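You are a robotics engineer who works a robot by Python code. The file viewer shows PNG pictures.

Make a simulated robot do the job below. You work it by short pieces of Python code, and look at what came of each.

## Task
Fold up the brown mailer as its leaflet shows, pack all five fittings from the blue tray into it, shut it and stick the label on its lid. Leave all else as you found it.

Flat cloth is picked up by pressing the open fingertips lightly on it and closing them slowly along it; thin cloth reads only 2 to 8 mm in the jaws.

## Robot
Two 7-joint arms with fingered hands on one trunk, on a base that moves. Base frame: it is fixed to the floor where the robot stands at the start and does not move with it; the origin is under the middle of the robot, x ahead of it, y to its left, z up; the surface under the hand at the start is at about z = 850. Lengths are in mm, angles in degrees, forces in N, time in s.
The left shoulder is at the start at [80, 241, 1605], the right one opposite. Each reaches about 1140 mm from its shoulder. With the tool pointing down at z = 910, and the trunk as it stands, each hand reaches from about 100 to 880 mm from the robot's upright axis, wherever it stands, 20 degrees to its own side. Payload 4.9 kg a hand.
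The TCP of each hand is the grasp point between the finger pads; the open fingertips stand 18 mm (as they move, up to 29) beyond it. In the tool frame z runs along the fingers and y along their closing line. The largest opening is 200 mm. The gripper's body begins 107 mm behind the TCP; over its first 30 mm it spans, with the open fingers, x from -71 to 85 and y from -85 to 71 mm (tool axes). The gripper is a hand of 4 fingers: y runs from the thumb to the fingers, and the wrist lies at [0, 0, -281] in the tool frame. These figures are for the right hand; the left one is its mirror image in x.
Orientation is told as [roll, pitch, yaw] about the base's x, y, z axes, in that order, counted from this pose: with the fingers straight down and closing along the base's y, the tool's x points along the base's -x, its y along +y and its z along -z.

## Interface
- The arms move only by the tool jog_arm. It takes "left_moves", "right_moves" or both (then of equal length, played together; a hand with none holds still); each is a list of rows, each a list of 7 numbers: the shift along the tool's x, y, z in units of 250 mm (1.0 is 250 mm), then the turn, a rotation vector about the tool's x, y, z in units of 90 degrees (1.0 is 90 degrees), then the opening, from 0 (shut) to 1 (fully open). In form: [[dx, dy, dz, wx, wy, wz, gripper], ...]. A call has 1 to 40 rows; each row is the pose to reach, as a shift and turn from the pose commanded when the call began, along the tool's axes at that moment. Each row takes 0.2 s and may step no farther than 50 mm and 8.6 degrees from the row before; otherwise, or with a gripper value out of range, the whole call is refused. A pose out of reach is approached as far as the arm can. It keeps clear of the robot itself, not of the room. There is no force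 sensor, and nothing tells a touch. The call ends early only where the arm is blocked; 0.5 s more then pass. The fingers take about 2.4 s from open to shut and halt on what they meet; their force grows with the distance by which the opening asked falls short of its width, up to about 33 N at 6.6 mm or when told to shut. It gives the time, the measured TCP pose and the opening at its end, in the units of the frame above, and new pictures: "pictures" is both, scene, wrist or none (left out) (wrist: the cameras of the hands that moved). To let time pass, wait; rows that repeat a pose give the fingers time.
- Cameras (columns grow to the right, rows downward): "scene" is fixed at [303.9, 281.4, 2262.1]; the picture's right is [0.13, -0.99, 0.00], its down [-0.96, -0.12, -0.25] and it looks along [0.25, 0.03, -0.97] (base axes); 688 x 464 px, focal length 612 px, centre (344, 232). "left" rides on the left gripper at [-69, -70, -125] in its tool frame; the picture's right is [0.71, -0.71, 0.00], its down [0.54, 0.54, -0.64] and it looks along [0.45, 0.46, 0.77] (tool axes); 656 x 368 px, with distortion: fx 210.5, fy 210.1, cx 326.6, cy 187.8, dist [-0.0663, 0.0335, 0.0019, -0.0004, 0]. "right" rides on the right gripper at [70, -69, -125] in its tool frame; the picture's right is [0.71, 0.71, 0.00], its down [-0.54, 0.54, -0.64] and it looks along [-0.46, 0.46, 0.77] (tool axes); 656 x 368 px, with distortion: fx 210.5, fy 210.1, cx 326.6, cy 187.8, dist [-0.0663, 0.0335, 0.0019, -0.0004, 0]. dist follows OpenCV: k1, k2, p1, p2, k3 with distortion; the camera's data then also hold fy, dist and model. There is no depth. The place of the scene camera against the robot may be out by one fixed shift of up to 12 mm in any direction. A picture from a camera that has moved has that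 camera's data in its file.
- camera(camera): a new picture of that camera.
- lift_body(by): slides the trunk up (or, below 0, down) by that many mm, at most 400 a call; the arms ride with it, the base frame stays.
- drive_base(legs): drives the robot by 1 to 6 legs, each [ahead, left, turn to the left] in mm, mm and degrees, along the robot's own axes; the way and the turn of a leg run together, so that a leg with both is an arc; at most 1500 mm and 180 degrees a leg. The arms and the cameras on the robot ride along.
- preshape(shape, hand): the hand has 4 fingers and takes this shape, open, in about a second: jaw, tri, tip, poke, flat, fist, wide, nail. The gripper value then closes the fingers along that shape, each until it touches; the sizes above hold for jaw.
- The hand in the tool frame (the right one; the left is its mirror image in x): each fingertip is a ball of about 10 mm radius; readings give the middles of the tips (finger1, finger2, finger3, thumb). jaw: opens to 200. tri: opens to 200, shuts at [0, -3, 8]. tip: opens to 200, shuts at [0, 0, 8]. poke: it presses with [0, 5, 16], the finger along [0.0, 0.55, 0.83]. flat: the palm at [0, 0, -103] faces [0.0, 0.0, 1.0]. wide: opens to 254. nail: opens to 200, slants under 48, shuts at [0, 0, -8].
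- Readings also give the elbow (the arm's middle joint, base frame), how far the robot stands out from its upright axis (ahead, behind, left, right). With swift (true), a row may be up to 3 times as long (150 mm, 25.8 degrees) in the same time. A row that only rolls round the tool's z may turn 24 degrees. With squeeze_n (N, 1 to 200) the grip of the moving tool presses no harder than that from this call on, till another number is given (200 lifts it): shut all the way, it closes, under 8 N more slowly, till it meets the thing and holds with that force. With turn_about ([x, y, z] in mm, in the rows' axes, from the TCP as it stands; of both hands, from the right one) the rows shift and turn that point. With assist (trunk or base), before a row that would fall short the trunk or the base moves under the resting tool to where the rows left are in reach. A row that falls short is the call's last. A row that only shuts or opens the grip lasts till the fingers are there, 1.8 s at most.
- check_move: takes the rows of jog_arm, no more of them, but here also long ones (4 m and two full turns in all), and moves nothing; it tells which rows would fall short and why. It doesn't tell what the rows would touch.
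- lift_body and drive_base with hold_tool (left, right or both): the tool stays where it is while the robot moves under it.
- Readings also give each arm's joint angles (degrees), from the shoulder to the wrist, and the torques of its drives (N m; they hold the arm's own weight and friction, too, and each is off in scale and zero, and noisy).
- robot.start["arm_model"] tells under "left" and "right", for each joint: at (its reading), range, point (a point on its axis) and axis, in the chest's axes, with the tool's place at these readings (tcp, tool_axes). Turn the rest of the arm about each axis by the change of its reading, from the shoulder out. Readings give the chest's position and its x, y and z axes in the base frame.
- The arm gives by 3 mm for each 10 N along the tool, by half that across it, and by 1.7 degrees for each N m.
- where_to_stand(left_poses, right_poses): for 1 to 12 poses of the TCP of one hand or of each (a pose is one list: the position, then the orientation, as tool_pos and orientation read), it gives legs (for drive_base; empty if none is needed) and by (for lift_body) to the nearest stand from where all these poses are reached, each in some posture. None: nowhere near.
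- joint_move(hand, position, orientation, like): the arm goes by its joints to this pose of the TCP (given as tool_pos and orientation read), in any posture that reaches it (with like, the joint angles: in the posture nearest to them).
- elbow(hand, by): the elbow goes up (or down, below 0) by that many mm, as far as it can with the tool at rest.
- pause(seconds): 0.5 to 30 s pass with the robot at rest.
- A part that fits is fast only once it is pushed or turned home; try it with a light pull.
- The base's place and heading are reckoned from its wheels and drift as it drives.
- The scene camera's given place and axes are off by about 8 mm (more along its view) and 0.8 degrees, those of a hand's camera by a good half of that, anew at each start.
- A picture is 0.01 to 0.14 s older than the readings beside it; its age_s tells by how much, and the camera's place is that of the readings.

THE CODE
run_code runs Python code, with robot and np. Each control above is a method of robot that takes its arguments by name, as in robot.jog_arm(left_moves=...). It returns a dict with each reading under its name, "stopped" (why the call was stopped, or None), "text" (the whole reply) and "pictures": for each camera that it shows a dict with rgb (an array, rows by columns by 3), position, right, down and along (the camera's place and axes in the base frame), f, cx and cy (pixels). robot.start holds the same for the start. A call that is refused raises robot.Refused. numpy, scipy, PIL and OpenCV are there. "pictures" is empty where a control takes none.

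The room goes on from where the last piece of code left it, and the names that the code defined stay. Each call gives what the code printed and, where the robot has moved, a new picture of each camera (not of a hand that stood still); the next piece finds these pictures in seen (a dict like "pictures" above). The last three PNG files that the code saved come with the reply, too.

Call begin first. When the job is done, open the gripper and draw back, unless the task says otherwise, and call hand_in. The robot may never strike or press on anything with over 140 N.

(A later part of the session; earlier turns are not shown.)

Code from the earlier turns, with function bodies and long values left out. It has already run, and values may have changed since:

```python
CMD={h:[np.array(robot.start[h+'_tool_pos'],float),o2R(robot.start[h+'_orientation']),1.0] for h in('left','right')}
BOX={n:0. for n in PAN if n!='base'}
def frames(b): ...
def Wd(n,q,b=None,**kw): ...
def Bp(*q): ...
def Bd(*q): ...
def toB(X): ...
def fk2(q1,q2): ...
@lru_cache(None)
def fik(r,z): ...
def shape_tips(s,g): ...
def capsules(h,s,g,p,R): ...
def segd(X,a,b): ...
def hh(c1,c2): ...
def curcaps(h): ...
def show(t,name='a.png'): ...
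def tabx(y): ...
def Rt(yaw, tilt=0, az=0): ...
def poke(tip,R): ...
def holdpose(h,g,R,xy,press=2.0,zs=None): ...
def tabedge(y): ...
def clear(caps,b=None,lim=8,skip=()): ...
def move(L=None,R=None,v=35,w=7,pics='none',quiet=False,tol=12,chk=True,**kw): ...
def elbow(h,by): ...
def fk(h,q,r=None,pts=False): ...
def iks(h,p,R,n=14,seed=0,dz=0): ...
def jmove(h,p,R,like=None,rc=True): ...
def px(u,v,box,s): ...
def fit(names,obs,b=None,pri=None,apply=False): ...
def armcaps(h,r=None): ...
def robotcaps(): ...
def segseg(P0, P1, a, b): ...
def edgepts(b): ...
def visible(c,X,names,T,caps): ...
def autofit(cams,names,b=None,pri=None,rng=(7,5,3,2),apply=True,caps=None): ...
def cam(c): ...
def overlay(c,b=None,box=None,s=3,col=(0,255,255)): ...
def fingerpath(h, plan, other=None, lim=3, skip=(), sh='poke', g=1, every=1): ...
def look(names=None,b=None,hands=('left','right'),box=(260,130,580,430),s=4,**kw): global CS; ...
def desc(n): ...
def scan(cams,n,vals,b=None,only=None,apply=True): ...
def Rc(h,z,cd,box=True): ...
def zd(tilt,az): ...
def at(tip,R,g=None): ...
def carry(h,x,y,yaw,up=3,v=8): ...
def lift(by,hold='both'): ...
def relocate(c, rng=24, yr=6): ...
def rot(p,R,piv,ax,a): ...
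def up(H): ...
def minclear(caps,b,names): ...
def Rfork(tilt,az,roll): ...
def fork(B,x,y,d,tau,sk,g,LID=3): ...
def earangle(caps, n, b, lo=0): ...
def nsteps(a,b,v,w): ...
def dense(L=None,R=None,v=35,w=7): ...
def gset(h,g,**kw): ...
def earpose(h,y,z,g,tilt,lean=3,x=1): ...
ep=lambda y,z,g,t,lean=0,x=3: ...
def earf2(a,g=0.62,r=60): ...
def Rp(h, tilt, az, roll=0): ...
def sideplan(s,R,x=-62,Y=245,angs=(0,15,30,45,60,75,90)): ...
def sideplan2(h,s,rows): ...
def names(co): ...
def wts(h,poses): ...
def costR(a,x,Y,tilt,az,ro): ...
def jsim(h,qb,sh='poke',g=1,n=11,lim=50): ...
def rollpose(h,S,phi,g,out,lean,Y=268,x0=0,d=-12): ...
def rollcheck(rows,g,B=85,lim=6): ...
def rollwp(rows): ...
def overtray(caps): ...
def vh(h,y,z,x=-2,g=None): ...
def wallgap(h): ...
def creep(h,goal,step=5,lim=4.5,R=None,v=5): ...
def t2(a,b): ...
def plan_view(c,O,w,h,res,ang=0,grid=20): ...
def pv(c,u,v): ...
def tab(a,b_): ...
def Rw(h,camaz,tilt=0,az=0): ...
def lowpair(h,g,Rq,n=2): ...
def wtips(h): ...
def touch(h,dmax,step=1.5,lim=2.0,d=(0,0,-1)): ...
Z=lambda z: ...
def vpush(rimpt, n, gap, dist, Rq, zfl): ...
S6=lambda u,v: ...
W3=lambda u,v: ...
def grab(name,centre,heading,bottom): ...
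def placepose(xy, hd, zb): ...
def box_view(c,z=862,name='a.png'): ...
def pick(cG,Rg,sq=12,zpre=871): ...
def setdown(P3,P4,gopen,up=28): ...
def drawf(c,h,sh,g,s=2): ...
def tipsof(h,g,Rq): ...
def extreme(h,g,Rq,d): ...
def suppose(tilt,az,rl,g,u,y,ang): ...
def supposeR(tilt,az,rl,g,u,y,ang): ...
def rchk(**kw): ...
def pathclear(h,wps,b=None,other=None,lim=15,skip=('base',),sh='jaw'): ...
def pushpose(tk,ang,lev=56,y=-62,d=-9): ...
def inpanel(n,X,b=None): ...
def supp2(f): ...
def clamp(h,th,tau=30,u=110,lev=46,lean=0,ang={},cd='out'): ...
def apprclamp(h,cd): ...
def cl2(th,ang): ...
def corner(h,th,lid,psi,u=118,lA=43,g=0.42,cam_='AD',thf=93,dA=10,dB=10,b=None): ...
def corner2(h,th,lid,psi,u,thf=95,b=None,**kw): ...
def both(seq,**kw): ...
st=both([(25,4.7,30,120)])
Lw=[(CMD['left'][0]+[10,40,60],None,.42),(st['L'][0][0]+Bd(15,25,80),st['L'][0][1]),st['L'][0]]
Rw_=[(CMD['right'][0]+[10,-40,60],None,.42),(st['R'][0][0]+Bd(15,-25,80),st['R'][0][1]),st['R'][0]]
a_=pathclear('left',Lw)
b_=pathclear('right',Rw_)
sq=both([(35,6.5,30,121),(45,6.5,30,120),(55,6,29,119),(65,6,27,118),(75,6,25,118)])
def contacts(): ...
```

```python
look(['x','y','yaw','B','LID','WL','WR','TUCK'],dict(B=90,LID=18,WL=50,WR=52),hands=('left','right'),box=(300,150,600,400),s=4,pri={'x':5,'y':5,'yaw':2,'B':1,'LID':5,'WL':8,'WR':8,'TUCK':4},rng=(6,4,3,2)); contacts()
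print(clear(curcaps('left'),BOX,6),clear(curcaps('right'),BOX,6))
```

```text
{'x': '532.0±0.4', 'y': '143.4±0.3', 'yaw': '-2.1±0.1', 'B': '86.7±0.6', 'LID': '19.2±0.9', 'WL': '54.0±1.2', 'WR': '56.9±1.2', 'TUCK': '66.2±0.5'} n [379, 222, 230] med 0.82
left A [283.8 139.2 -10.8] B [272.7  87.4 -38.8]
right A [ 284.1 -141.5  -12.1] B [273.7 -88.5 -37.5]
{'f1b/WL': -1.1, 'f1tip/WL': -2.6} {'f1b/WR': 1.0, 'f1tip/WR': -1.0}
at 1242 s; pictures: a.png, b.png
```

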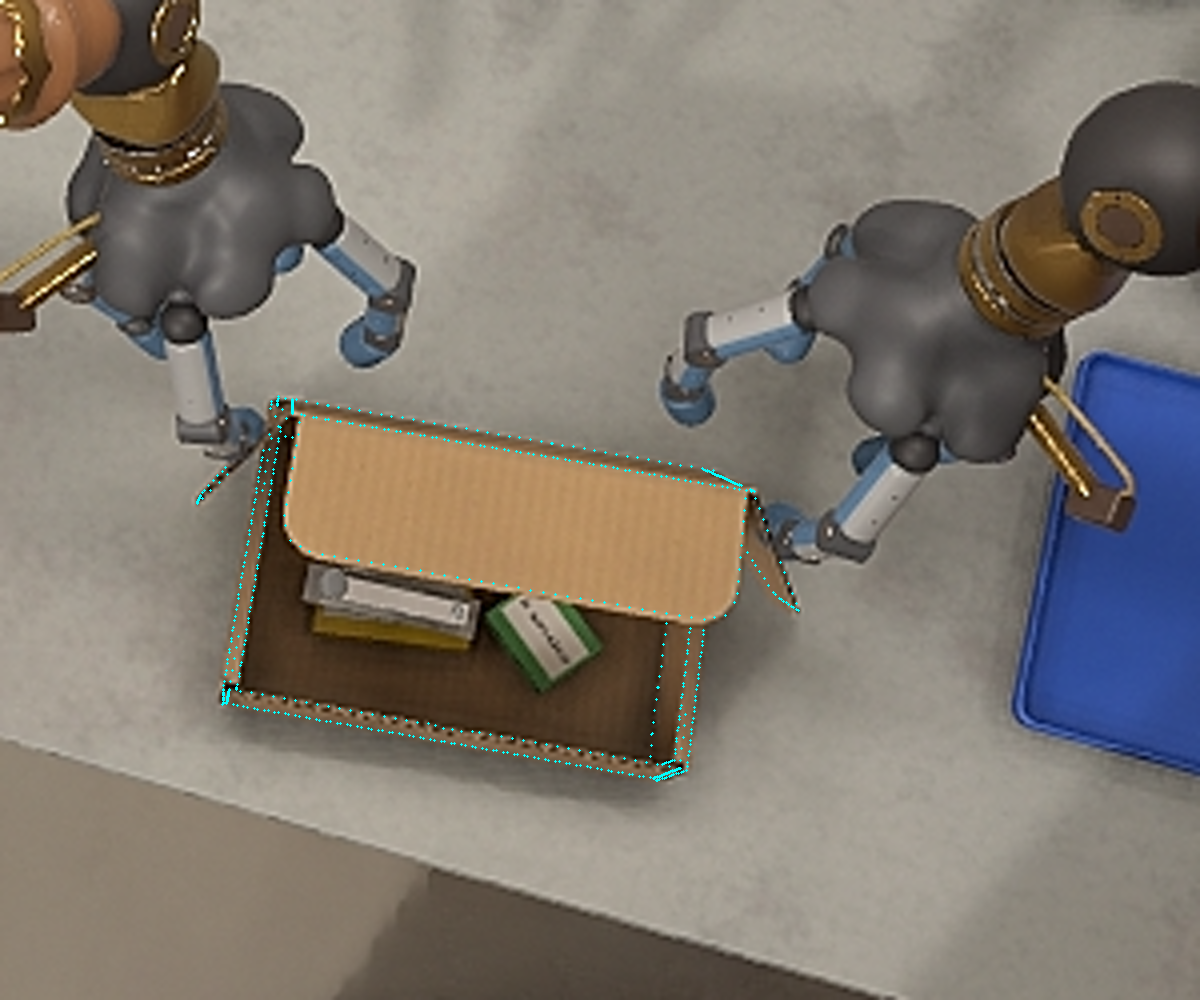

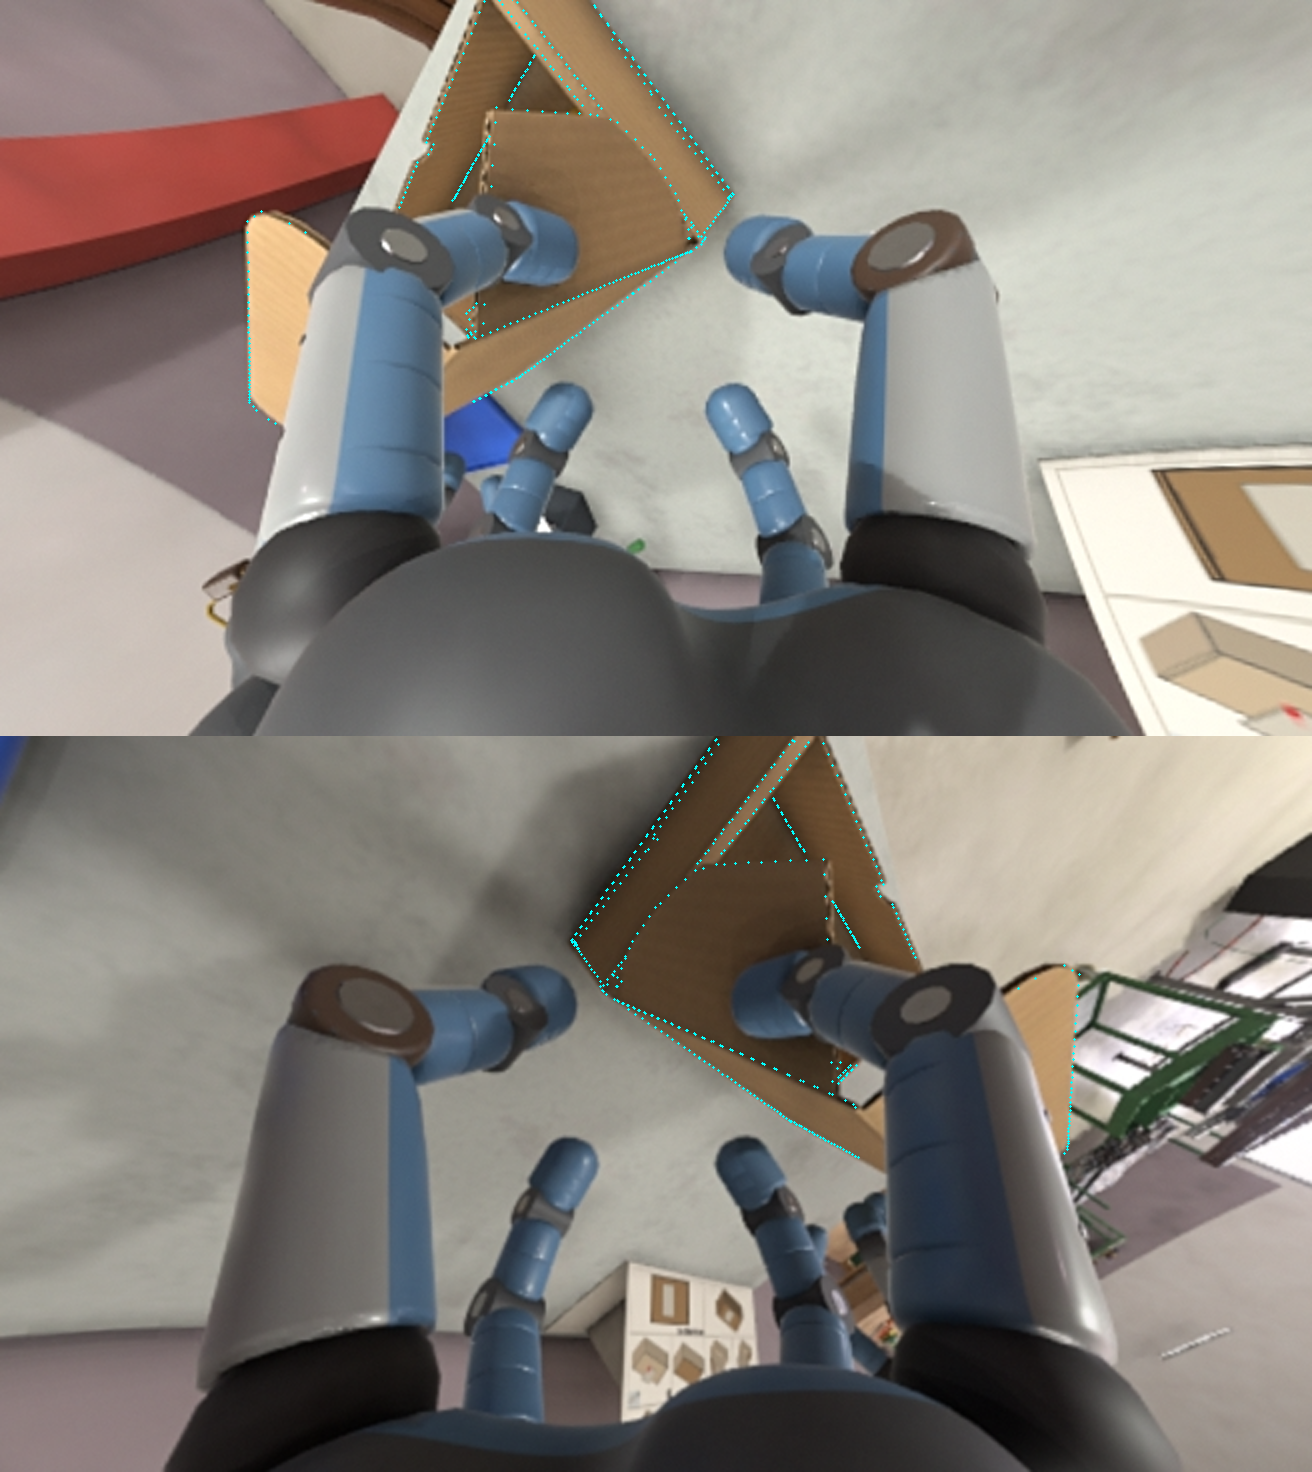

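```python
move(**{h[0].upper():[(CMD[h][0]+Bd(14,s_*8,0),),(CMD[h][0]+Bd(35,s_*35,5),)] for h,s_ in(('left',1),('right',-1))},v=6)
look(['x','y','yaw','B','LID','WL','WR'],dict(B=87.5,LID=9,WL=46,WR=46),hands=('left','right'),box=(300,150,600,400),s=4,pri={'x':5,'y':5,'yaw':2,'B':1,'LID':5,'WL':8,'WR':8},rng=(8,6,4,3,2))
lid0=BOX['LID']
st=both([(33,lid0,55,86)],lA=57); sq=both([(t_,lid0-1,55,86) for t_ in (45,55,65,75,85,95)],lA=57)
for q_,t_ in zip(st['L']+sq['L'],(BOX['WL'],45,55,65,75,85,95)): print(t_,clear(capsules('left','jaw',.42,*q_[:2]),{**BOX,'WL':t_,'LID':lid0-1},8))
Lw=[(st['L'][0][0]+Bd(10,15,10),st['L'][0][1]),st['L'][0]]; Rw_=[(st['R'][0][0]+Bd(10,-15,10),st['R'][0][1]),st['R'][0]]
print(pathclear('left',Lw),pathclear('right',Rw_),rchk(L=Lw+sq['L'],R=Rw_+sq['R']))
```

```text
left pos [ 664.3  311.4 1046.1] o [ 18.2 -13.5 176.7] err [-0.3 -0.3  0.3] [-0.   0.1 -0. ] w 83.2 q [44, 89, -129, 78, -55, 57, 104] t 1244.2
right pos [ 651.3  -35.3 1047.6] o [18.2 13.6 -1.7] err [0.8 0.7 1.8] [ 0.   0.2 -0.2] w 84.4 q [27, 84, -121, 84, 112, -52, -41] t 1244.2
{'x': '531.7±0.4', 'y': '144.2±0.3', 'yaw': '-2.3±0.1', 'B': '86.1±0.4', 'LID': '14.7±0.6', 'WL': '47.0±1.0', 'WR': '43.7±1.0'} n [411, 196, 225] med 0.98
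47.04876940875312 {}
45 {'f1b/WL': 1.1, 'f1tip/WL': -1.0}
55 {'f1b/WL': 3.4, 'f1tip/WL': -1.0}
65 {'f1b/WL': 5.5, 'f1tip/WL': -1.0}
75 {'f2tip/LID': 4.2, 'f1b/WL': 7.6, 'f1tip/WL': -1.0, 'f2tip/WL': 4.8}
85 {'f2tip/LID': 0.8, 'f1tip/WL': -1.0, 'f2tip/WL': 7.2}
95 {'f2tip/LID': -0.9, 'f1tip/WL': -1.0}
({'f1b/WL': 15.0, 'f1tip/WL': 12.6}, (1000000000.0,)) ({'f1b/WR': 11.1, 'f1tip/WR': 9.5}, (1000000000.0,)) every row is in reach
at 1244 s; pictures: scene, right, left, a.png, b.png
```

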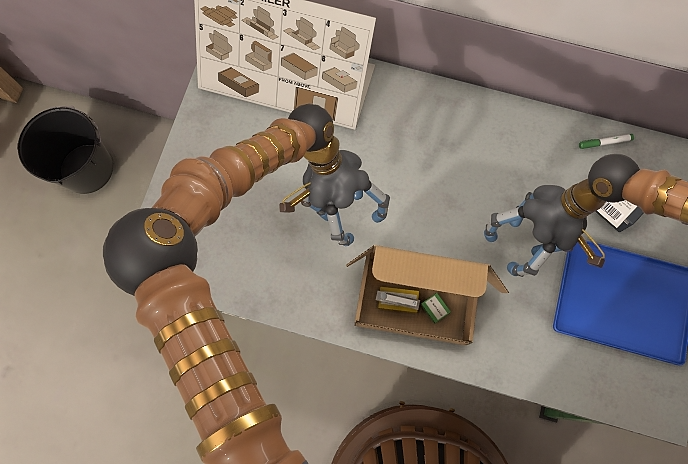

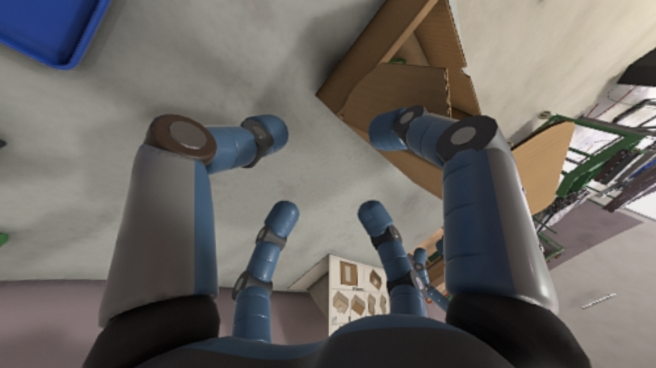

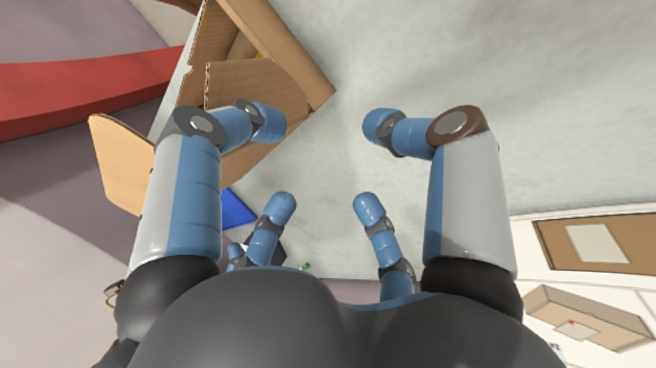

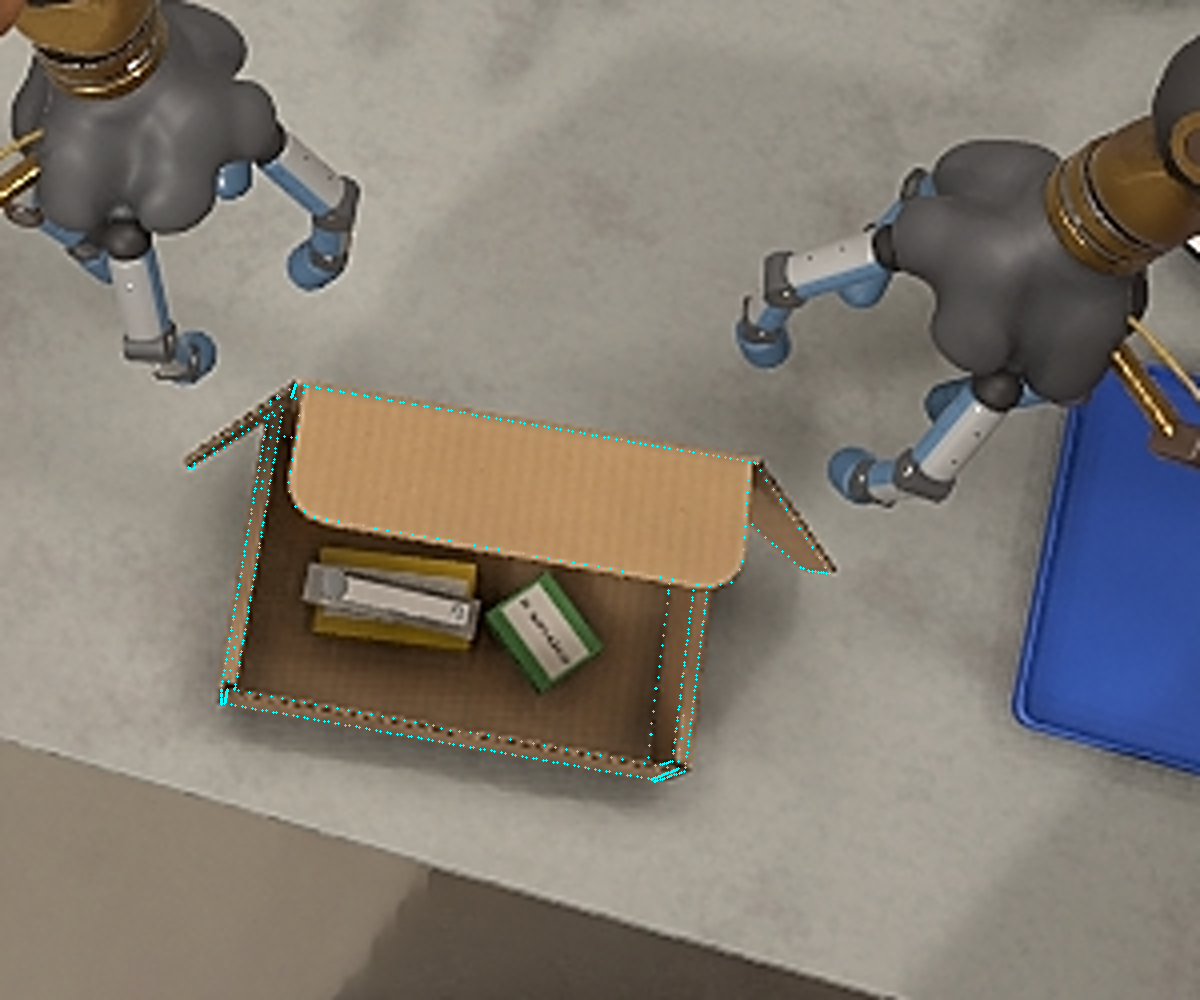

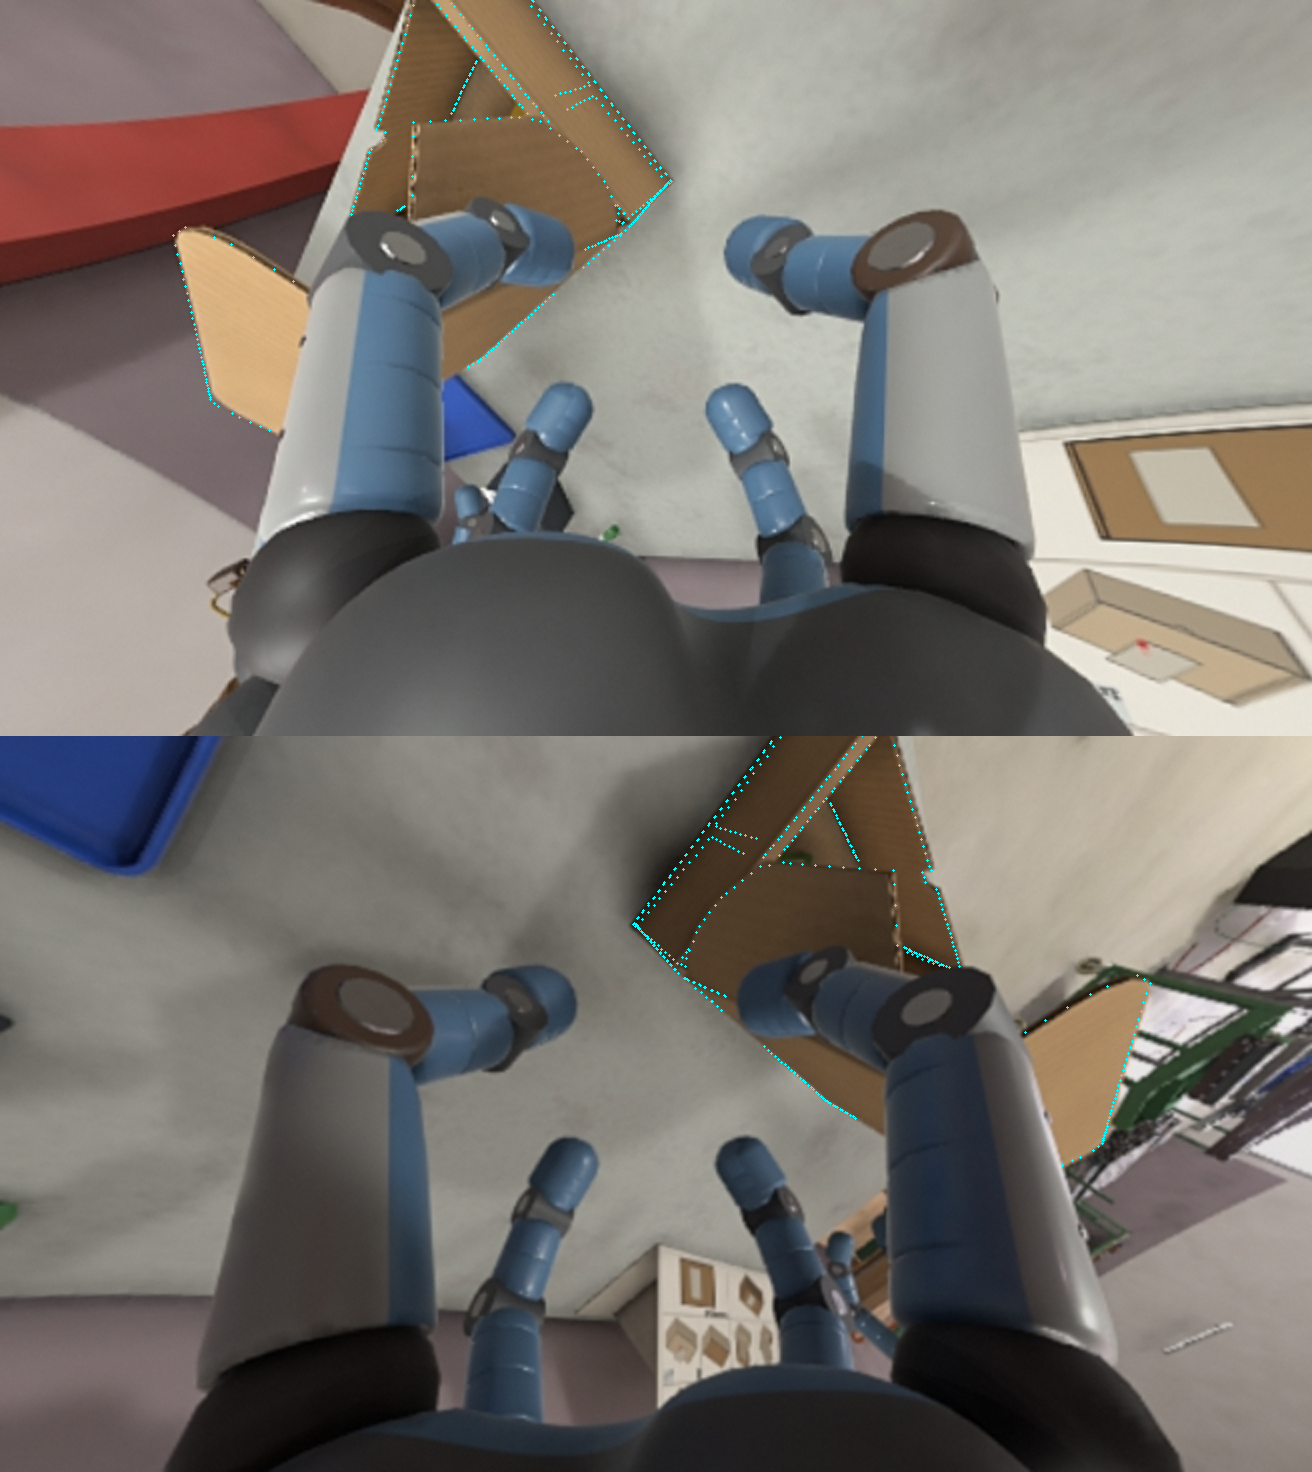

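```python
BOX.update(B=87,LID=13.6,x=532,y=143.7); lid0=14.5
st=both([(33,lid0,55,84)],lA=58)
move(L=[(st['L'][0][0]+Bd(10,15,10),st['L'][0][1]),st['L'][0]],R=[(st['R'][0][0]+Bd(10,-15,10),st['R'][0][1]),st['R'][0]],v=15,w=5,quiet=True)
move(**both([(t_,lid0,55,84) for t_ in (45,55,62,70)],lA=58),v=5,w=2)
look(['x','y','yaw','B','LID','WL','WR'],dict(LID=16,WL=66,WR=66),hands=('left','right'),box=(300,150,600,400),s=4,pri={'x':5,'y':5,'yaw':2,'B':1,'LID':5,'WL':8,'WR':8},rng=(8,6,4,3,2)); contacts()
```

```text
left pos [606.2 298.7 987.1] o [  47.3  -24.1 -174.6] err [ 1.2 -0.6  0.8] [-0.1  0.1 -0.2] w 83.3 q [57, 70, -123, 65, -38, 67, 91] t 1248.9
right pos [592.1 -15.9 986.4] o [47.2 24.1 -9.8] err [-0.3  1.3  0.1] [0.  0.1 0.3] w 84.8 q [46, 62, -117, 84, 123, -43, -58] t 1248.9
{'x': '532.7±0.3', 'y': '143.5±0.3', 'yaw': '-2.1±0.1', 'B': '86.5±0.5', 'LID': '19.3±0.7', 'WL': '66.4±0.9', 'WR': '66.7±1.5'} n [391, 267, 292] med 0.69
left A [246.8 169.7  -9.3] B [242.5 119.2 -23.4]
right A [ 247.9 -170.5   -8. ] B [ 243.8 -117.2  -21.2]
at 1249 s; pictures: scene, right, left, a.png, b.png
```

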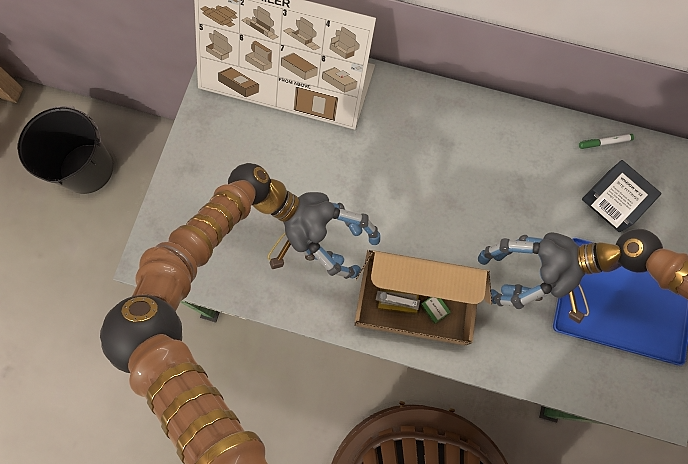

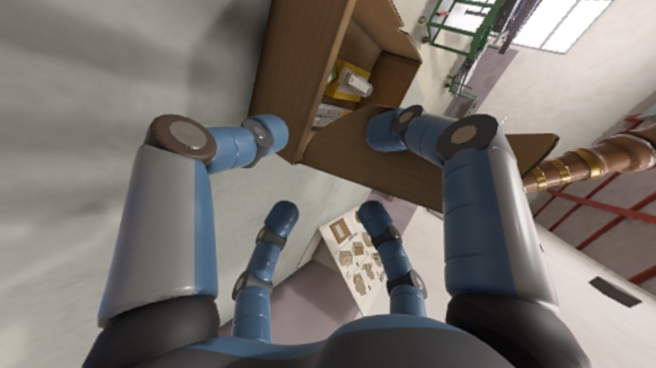

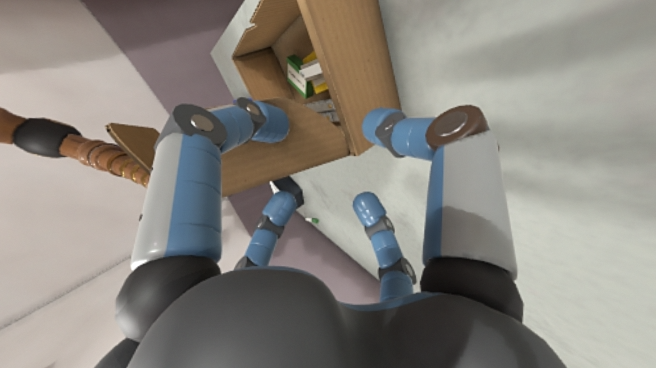

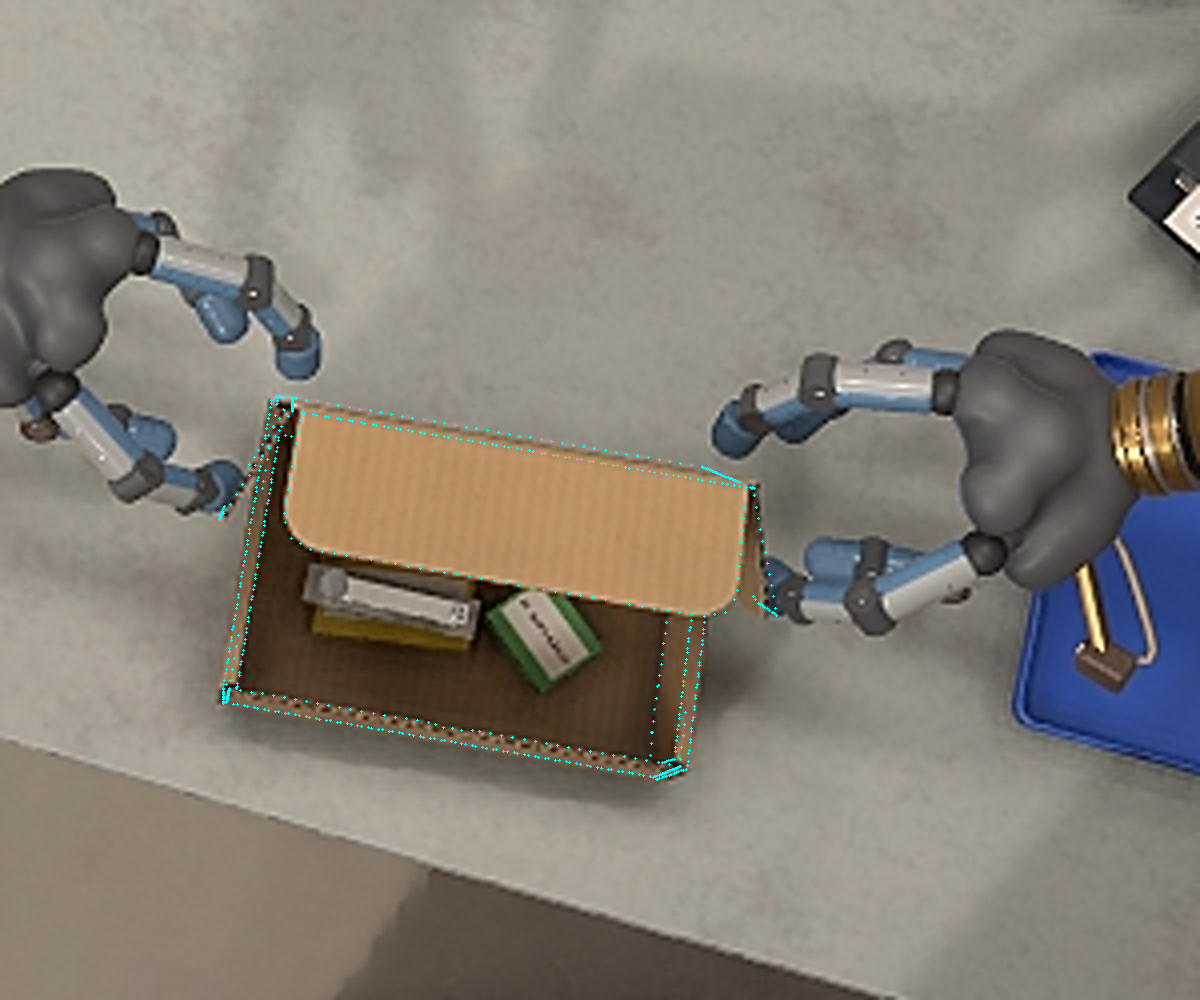

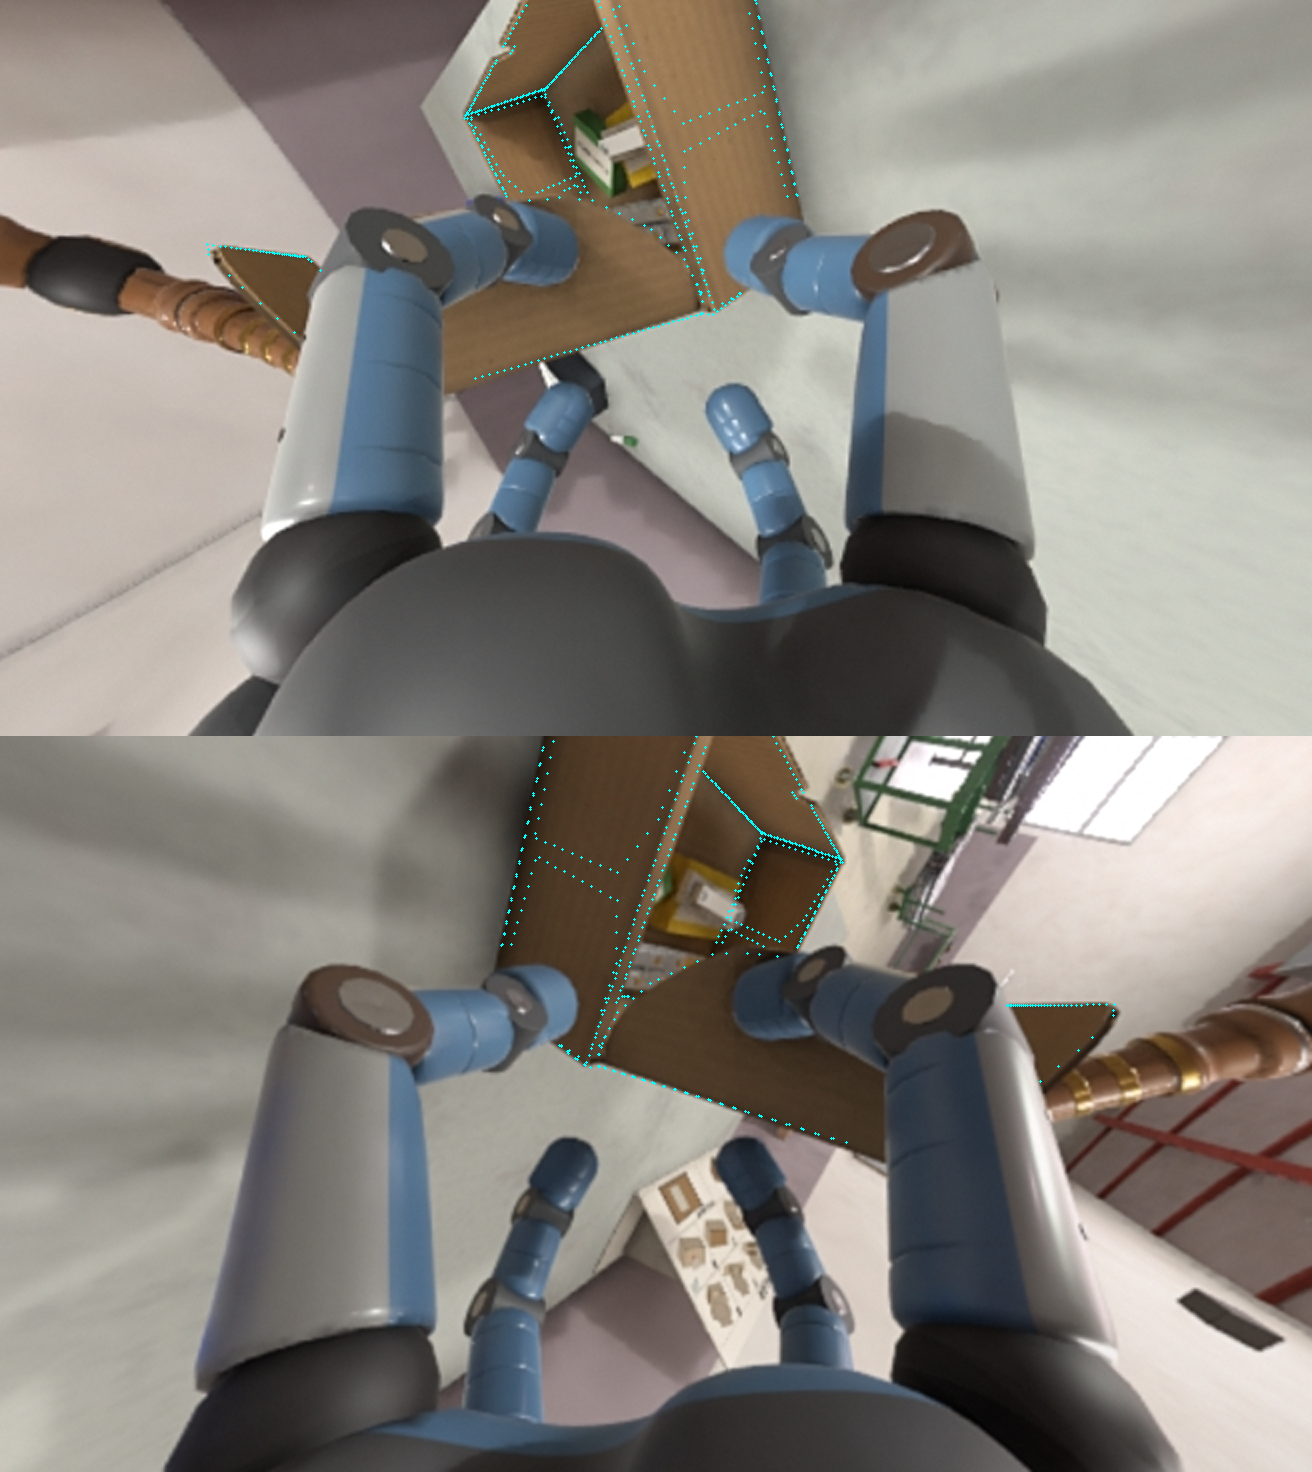

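```python
BOX.update(B=87,x=532.3,y=143.6,yaw=-2.15)
move(**both([(t_,17,55,85.5) for t_ in (75,82,89,96)],lA=55,dA=9),v=4,w=2)
look(['x','y','yaw','B','LID','WL','WR'],dict(LID=18,WL=94,WR=94),hands=('left','right'),box=(300,150,600,400),s=4,pri={'x':5,'y':5,'yaw':2,'B':1,'LID':5,'WL':8,'WR':8},rng=(6,4,3,2)); contacts()
```

```text
left pos [597.8 269.9 986.7] o [  46.1  -21.6 -179.7] err [0.2 1.  0.6] [-0.1  0.2 -0.1] w 83.4 q [55, 71, -123, 69, -41, 64, 90] t 1251.3
right pos [587.   14.2 986.7] o [46.  21.6 -4.7] err [-1.1  0.5  0.6] [-0.   0.2  0. ] w 84.8 q [41, 62, -116, 82, 121, -44, -59] t 1251.3
{'x': '532.7±0.3', 'y': '144.3±0.4', 'yaw': '-2.2±0.1', 'B': '90.6±0.6', 'LID': '12.4±0.8', 'WL': '97.2±0.9', 'WR': '95.7±3.2'} n [324, 224, 244] med 0.79
left A [244.2 168.1  -9.8] B [244.3  87.1 -12.3]
right A [ 244.5 -169.5   -9.4] B [245.9 -85.7 -11.5]
at 1251 s; pictures: scene, right, left, a.png, b.png
```

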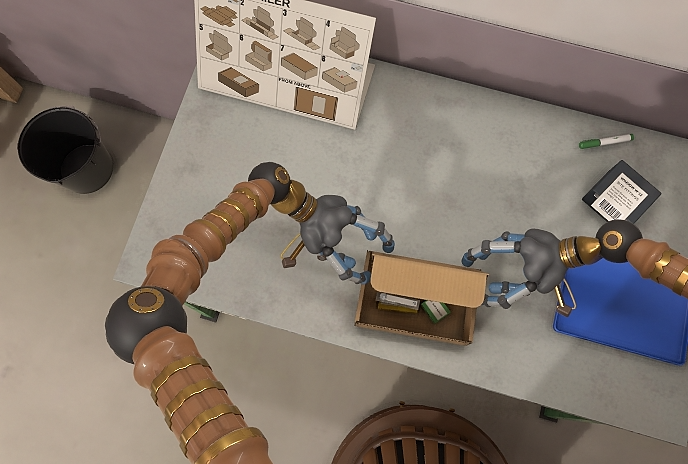

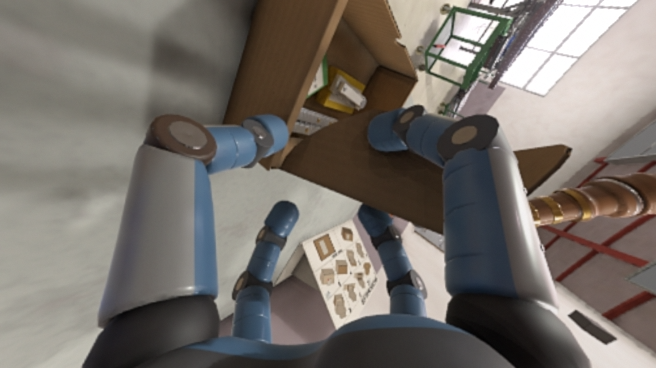

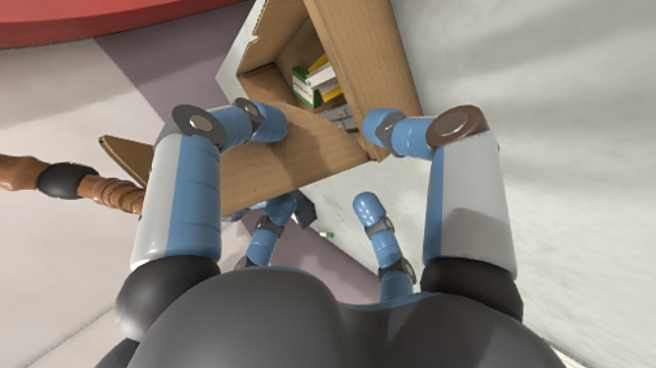

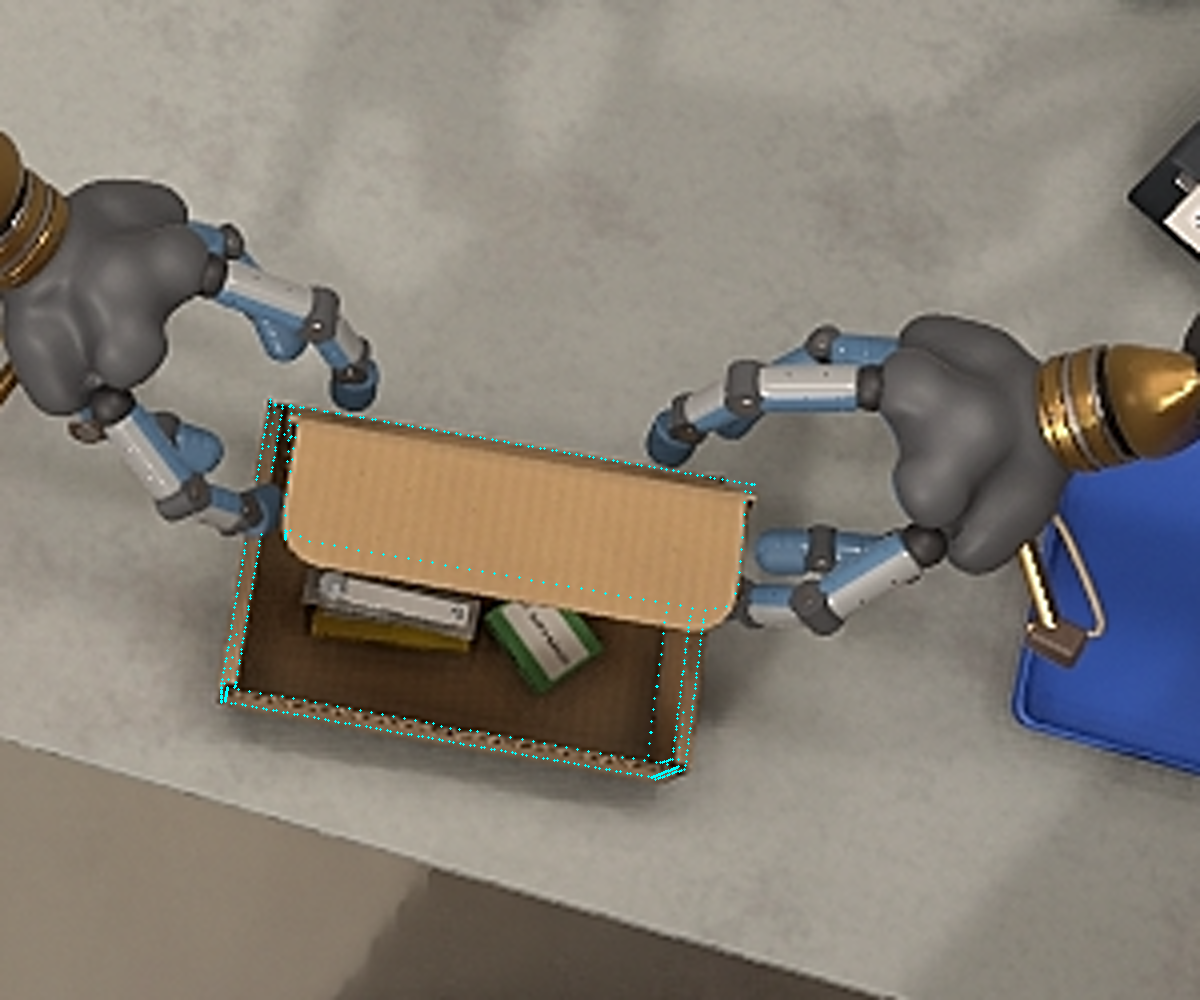

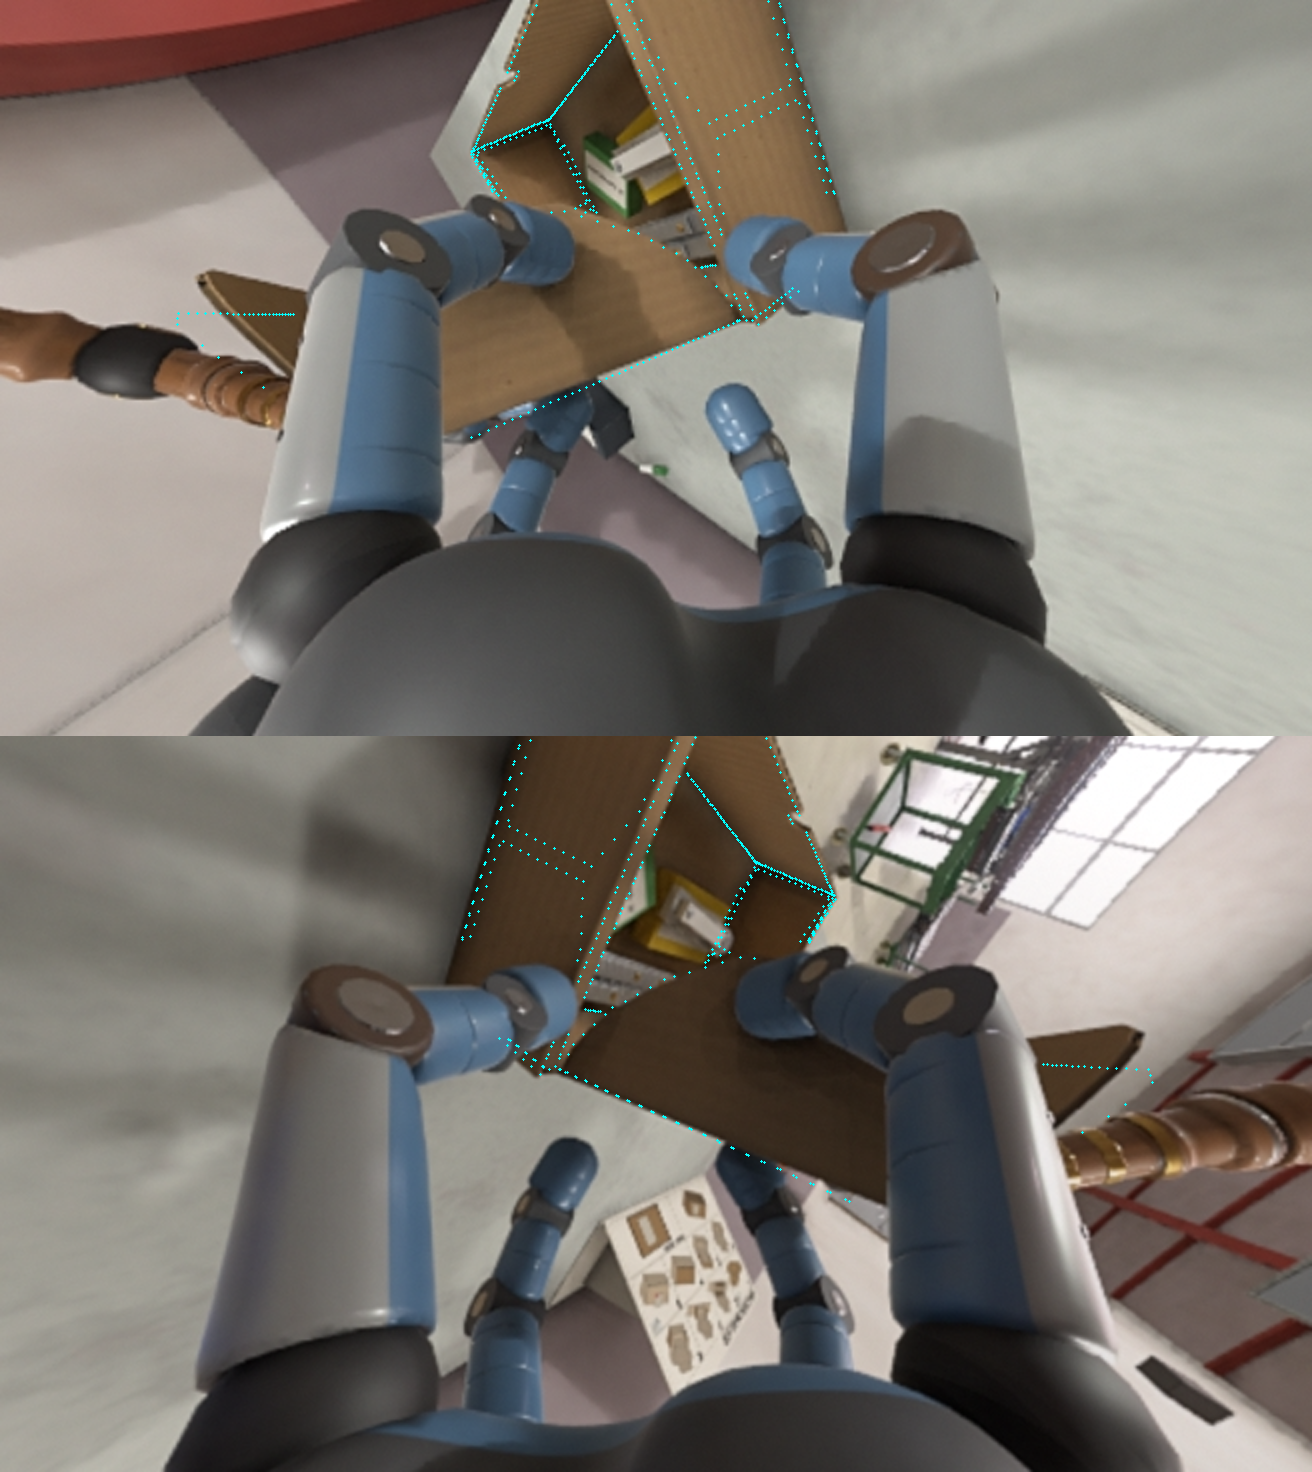

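```python
BOX.update(B=88,LID=17.5,WL=95,WR=95,x=532.4,y=143.8)
sq=both([(95,l_,55,u_) for l_,u_ in ((18,85),(24,84),(30,83.5),(36,83.5),(42,84),(47,84))],lA=53,dA=9)
b={**BOX,'LID':47}
print(rchk(**sq),clear(capsules('left','jaw',.42,*sq['L'][-1][:2]),b,14),clear(capsules('right','jaw',.42,*sq['R'][-1][:2]),b,14),(sq['L'][0][0]-CMD['left'][0]).round(1))
move(L=sq['L'][:3],R=sq['R'][:3],v=4,w=2)
look(['x','y','yaw','B','LID','WL','WR'],dict(LID=31),hands=('left','right'),box=(300,150,600,400),s=4,pri={'x':5,'y':5,'yaw':2,'B':1,'LID':5,'WL':4,'WR':4},rng=(6,4,3,2)); contacts()
```

```text
every row is in reach {'f2b/LID': 13.0, 'f2tip/LID': -1.0, 'f1tip/SL': 11.1, 'f1tip/TL': 9.8, 'f1tip/IL': 9.8, 'f1b/WL': 10.6, 'f1tip/WL': -1.9} {'f2b/LID': 12.9, 'f2tip/LID': -1.0, 'f1tip/SR': 11.1, 'f1tip/TR': 9.8, 'f1tip/IR': 9.8, 'f1b/WR': 10.6, 'f1tip/WR': -1.9} [-0.6 -1.3 -0.6]
left pos [587.3 268.5 978.4] o [ 45.3  -7.5 177.5] err [0.4 0.5 0.5] [-0.2  0.1  0. ] w 83.4 q [62, 71, -124, 79, -49, 53, 84] t 1253.3
right pos [575.3  16.1 979.7] o [45.2  7.4 -2. ] err [-1.7  0.4  1.8] [ 0.1  0.  -0. ] w 84.9 q [43, 65, -122, 91, 110, -30, -58] t 1253.3
{'x': '530.6±0.3', 'y': '143.8±0.4', 'yaw': '-2.3±0.2', 'B': '87.1±0.6', 'LID': '30.6±0.7', 'WL': '98.9±3.4', 'WR': '100.5±2.3'} n [359, 239, 244] med 0.89
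left A [243.4 168.2 -12.6] B [242.9  84.6 -12.4]
right A [ 245.6 -169.1  -14.4] B [246.  -82.5 -10.7]
at 1253 s; pictures: scene, right, left, a.png, b.png
```

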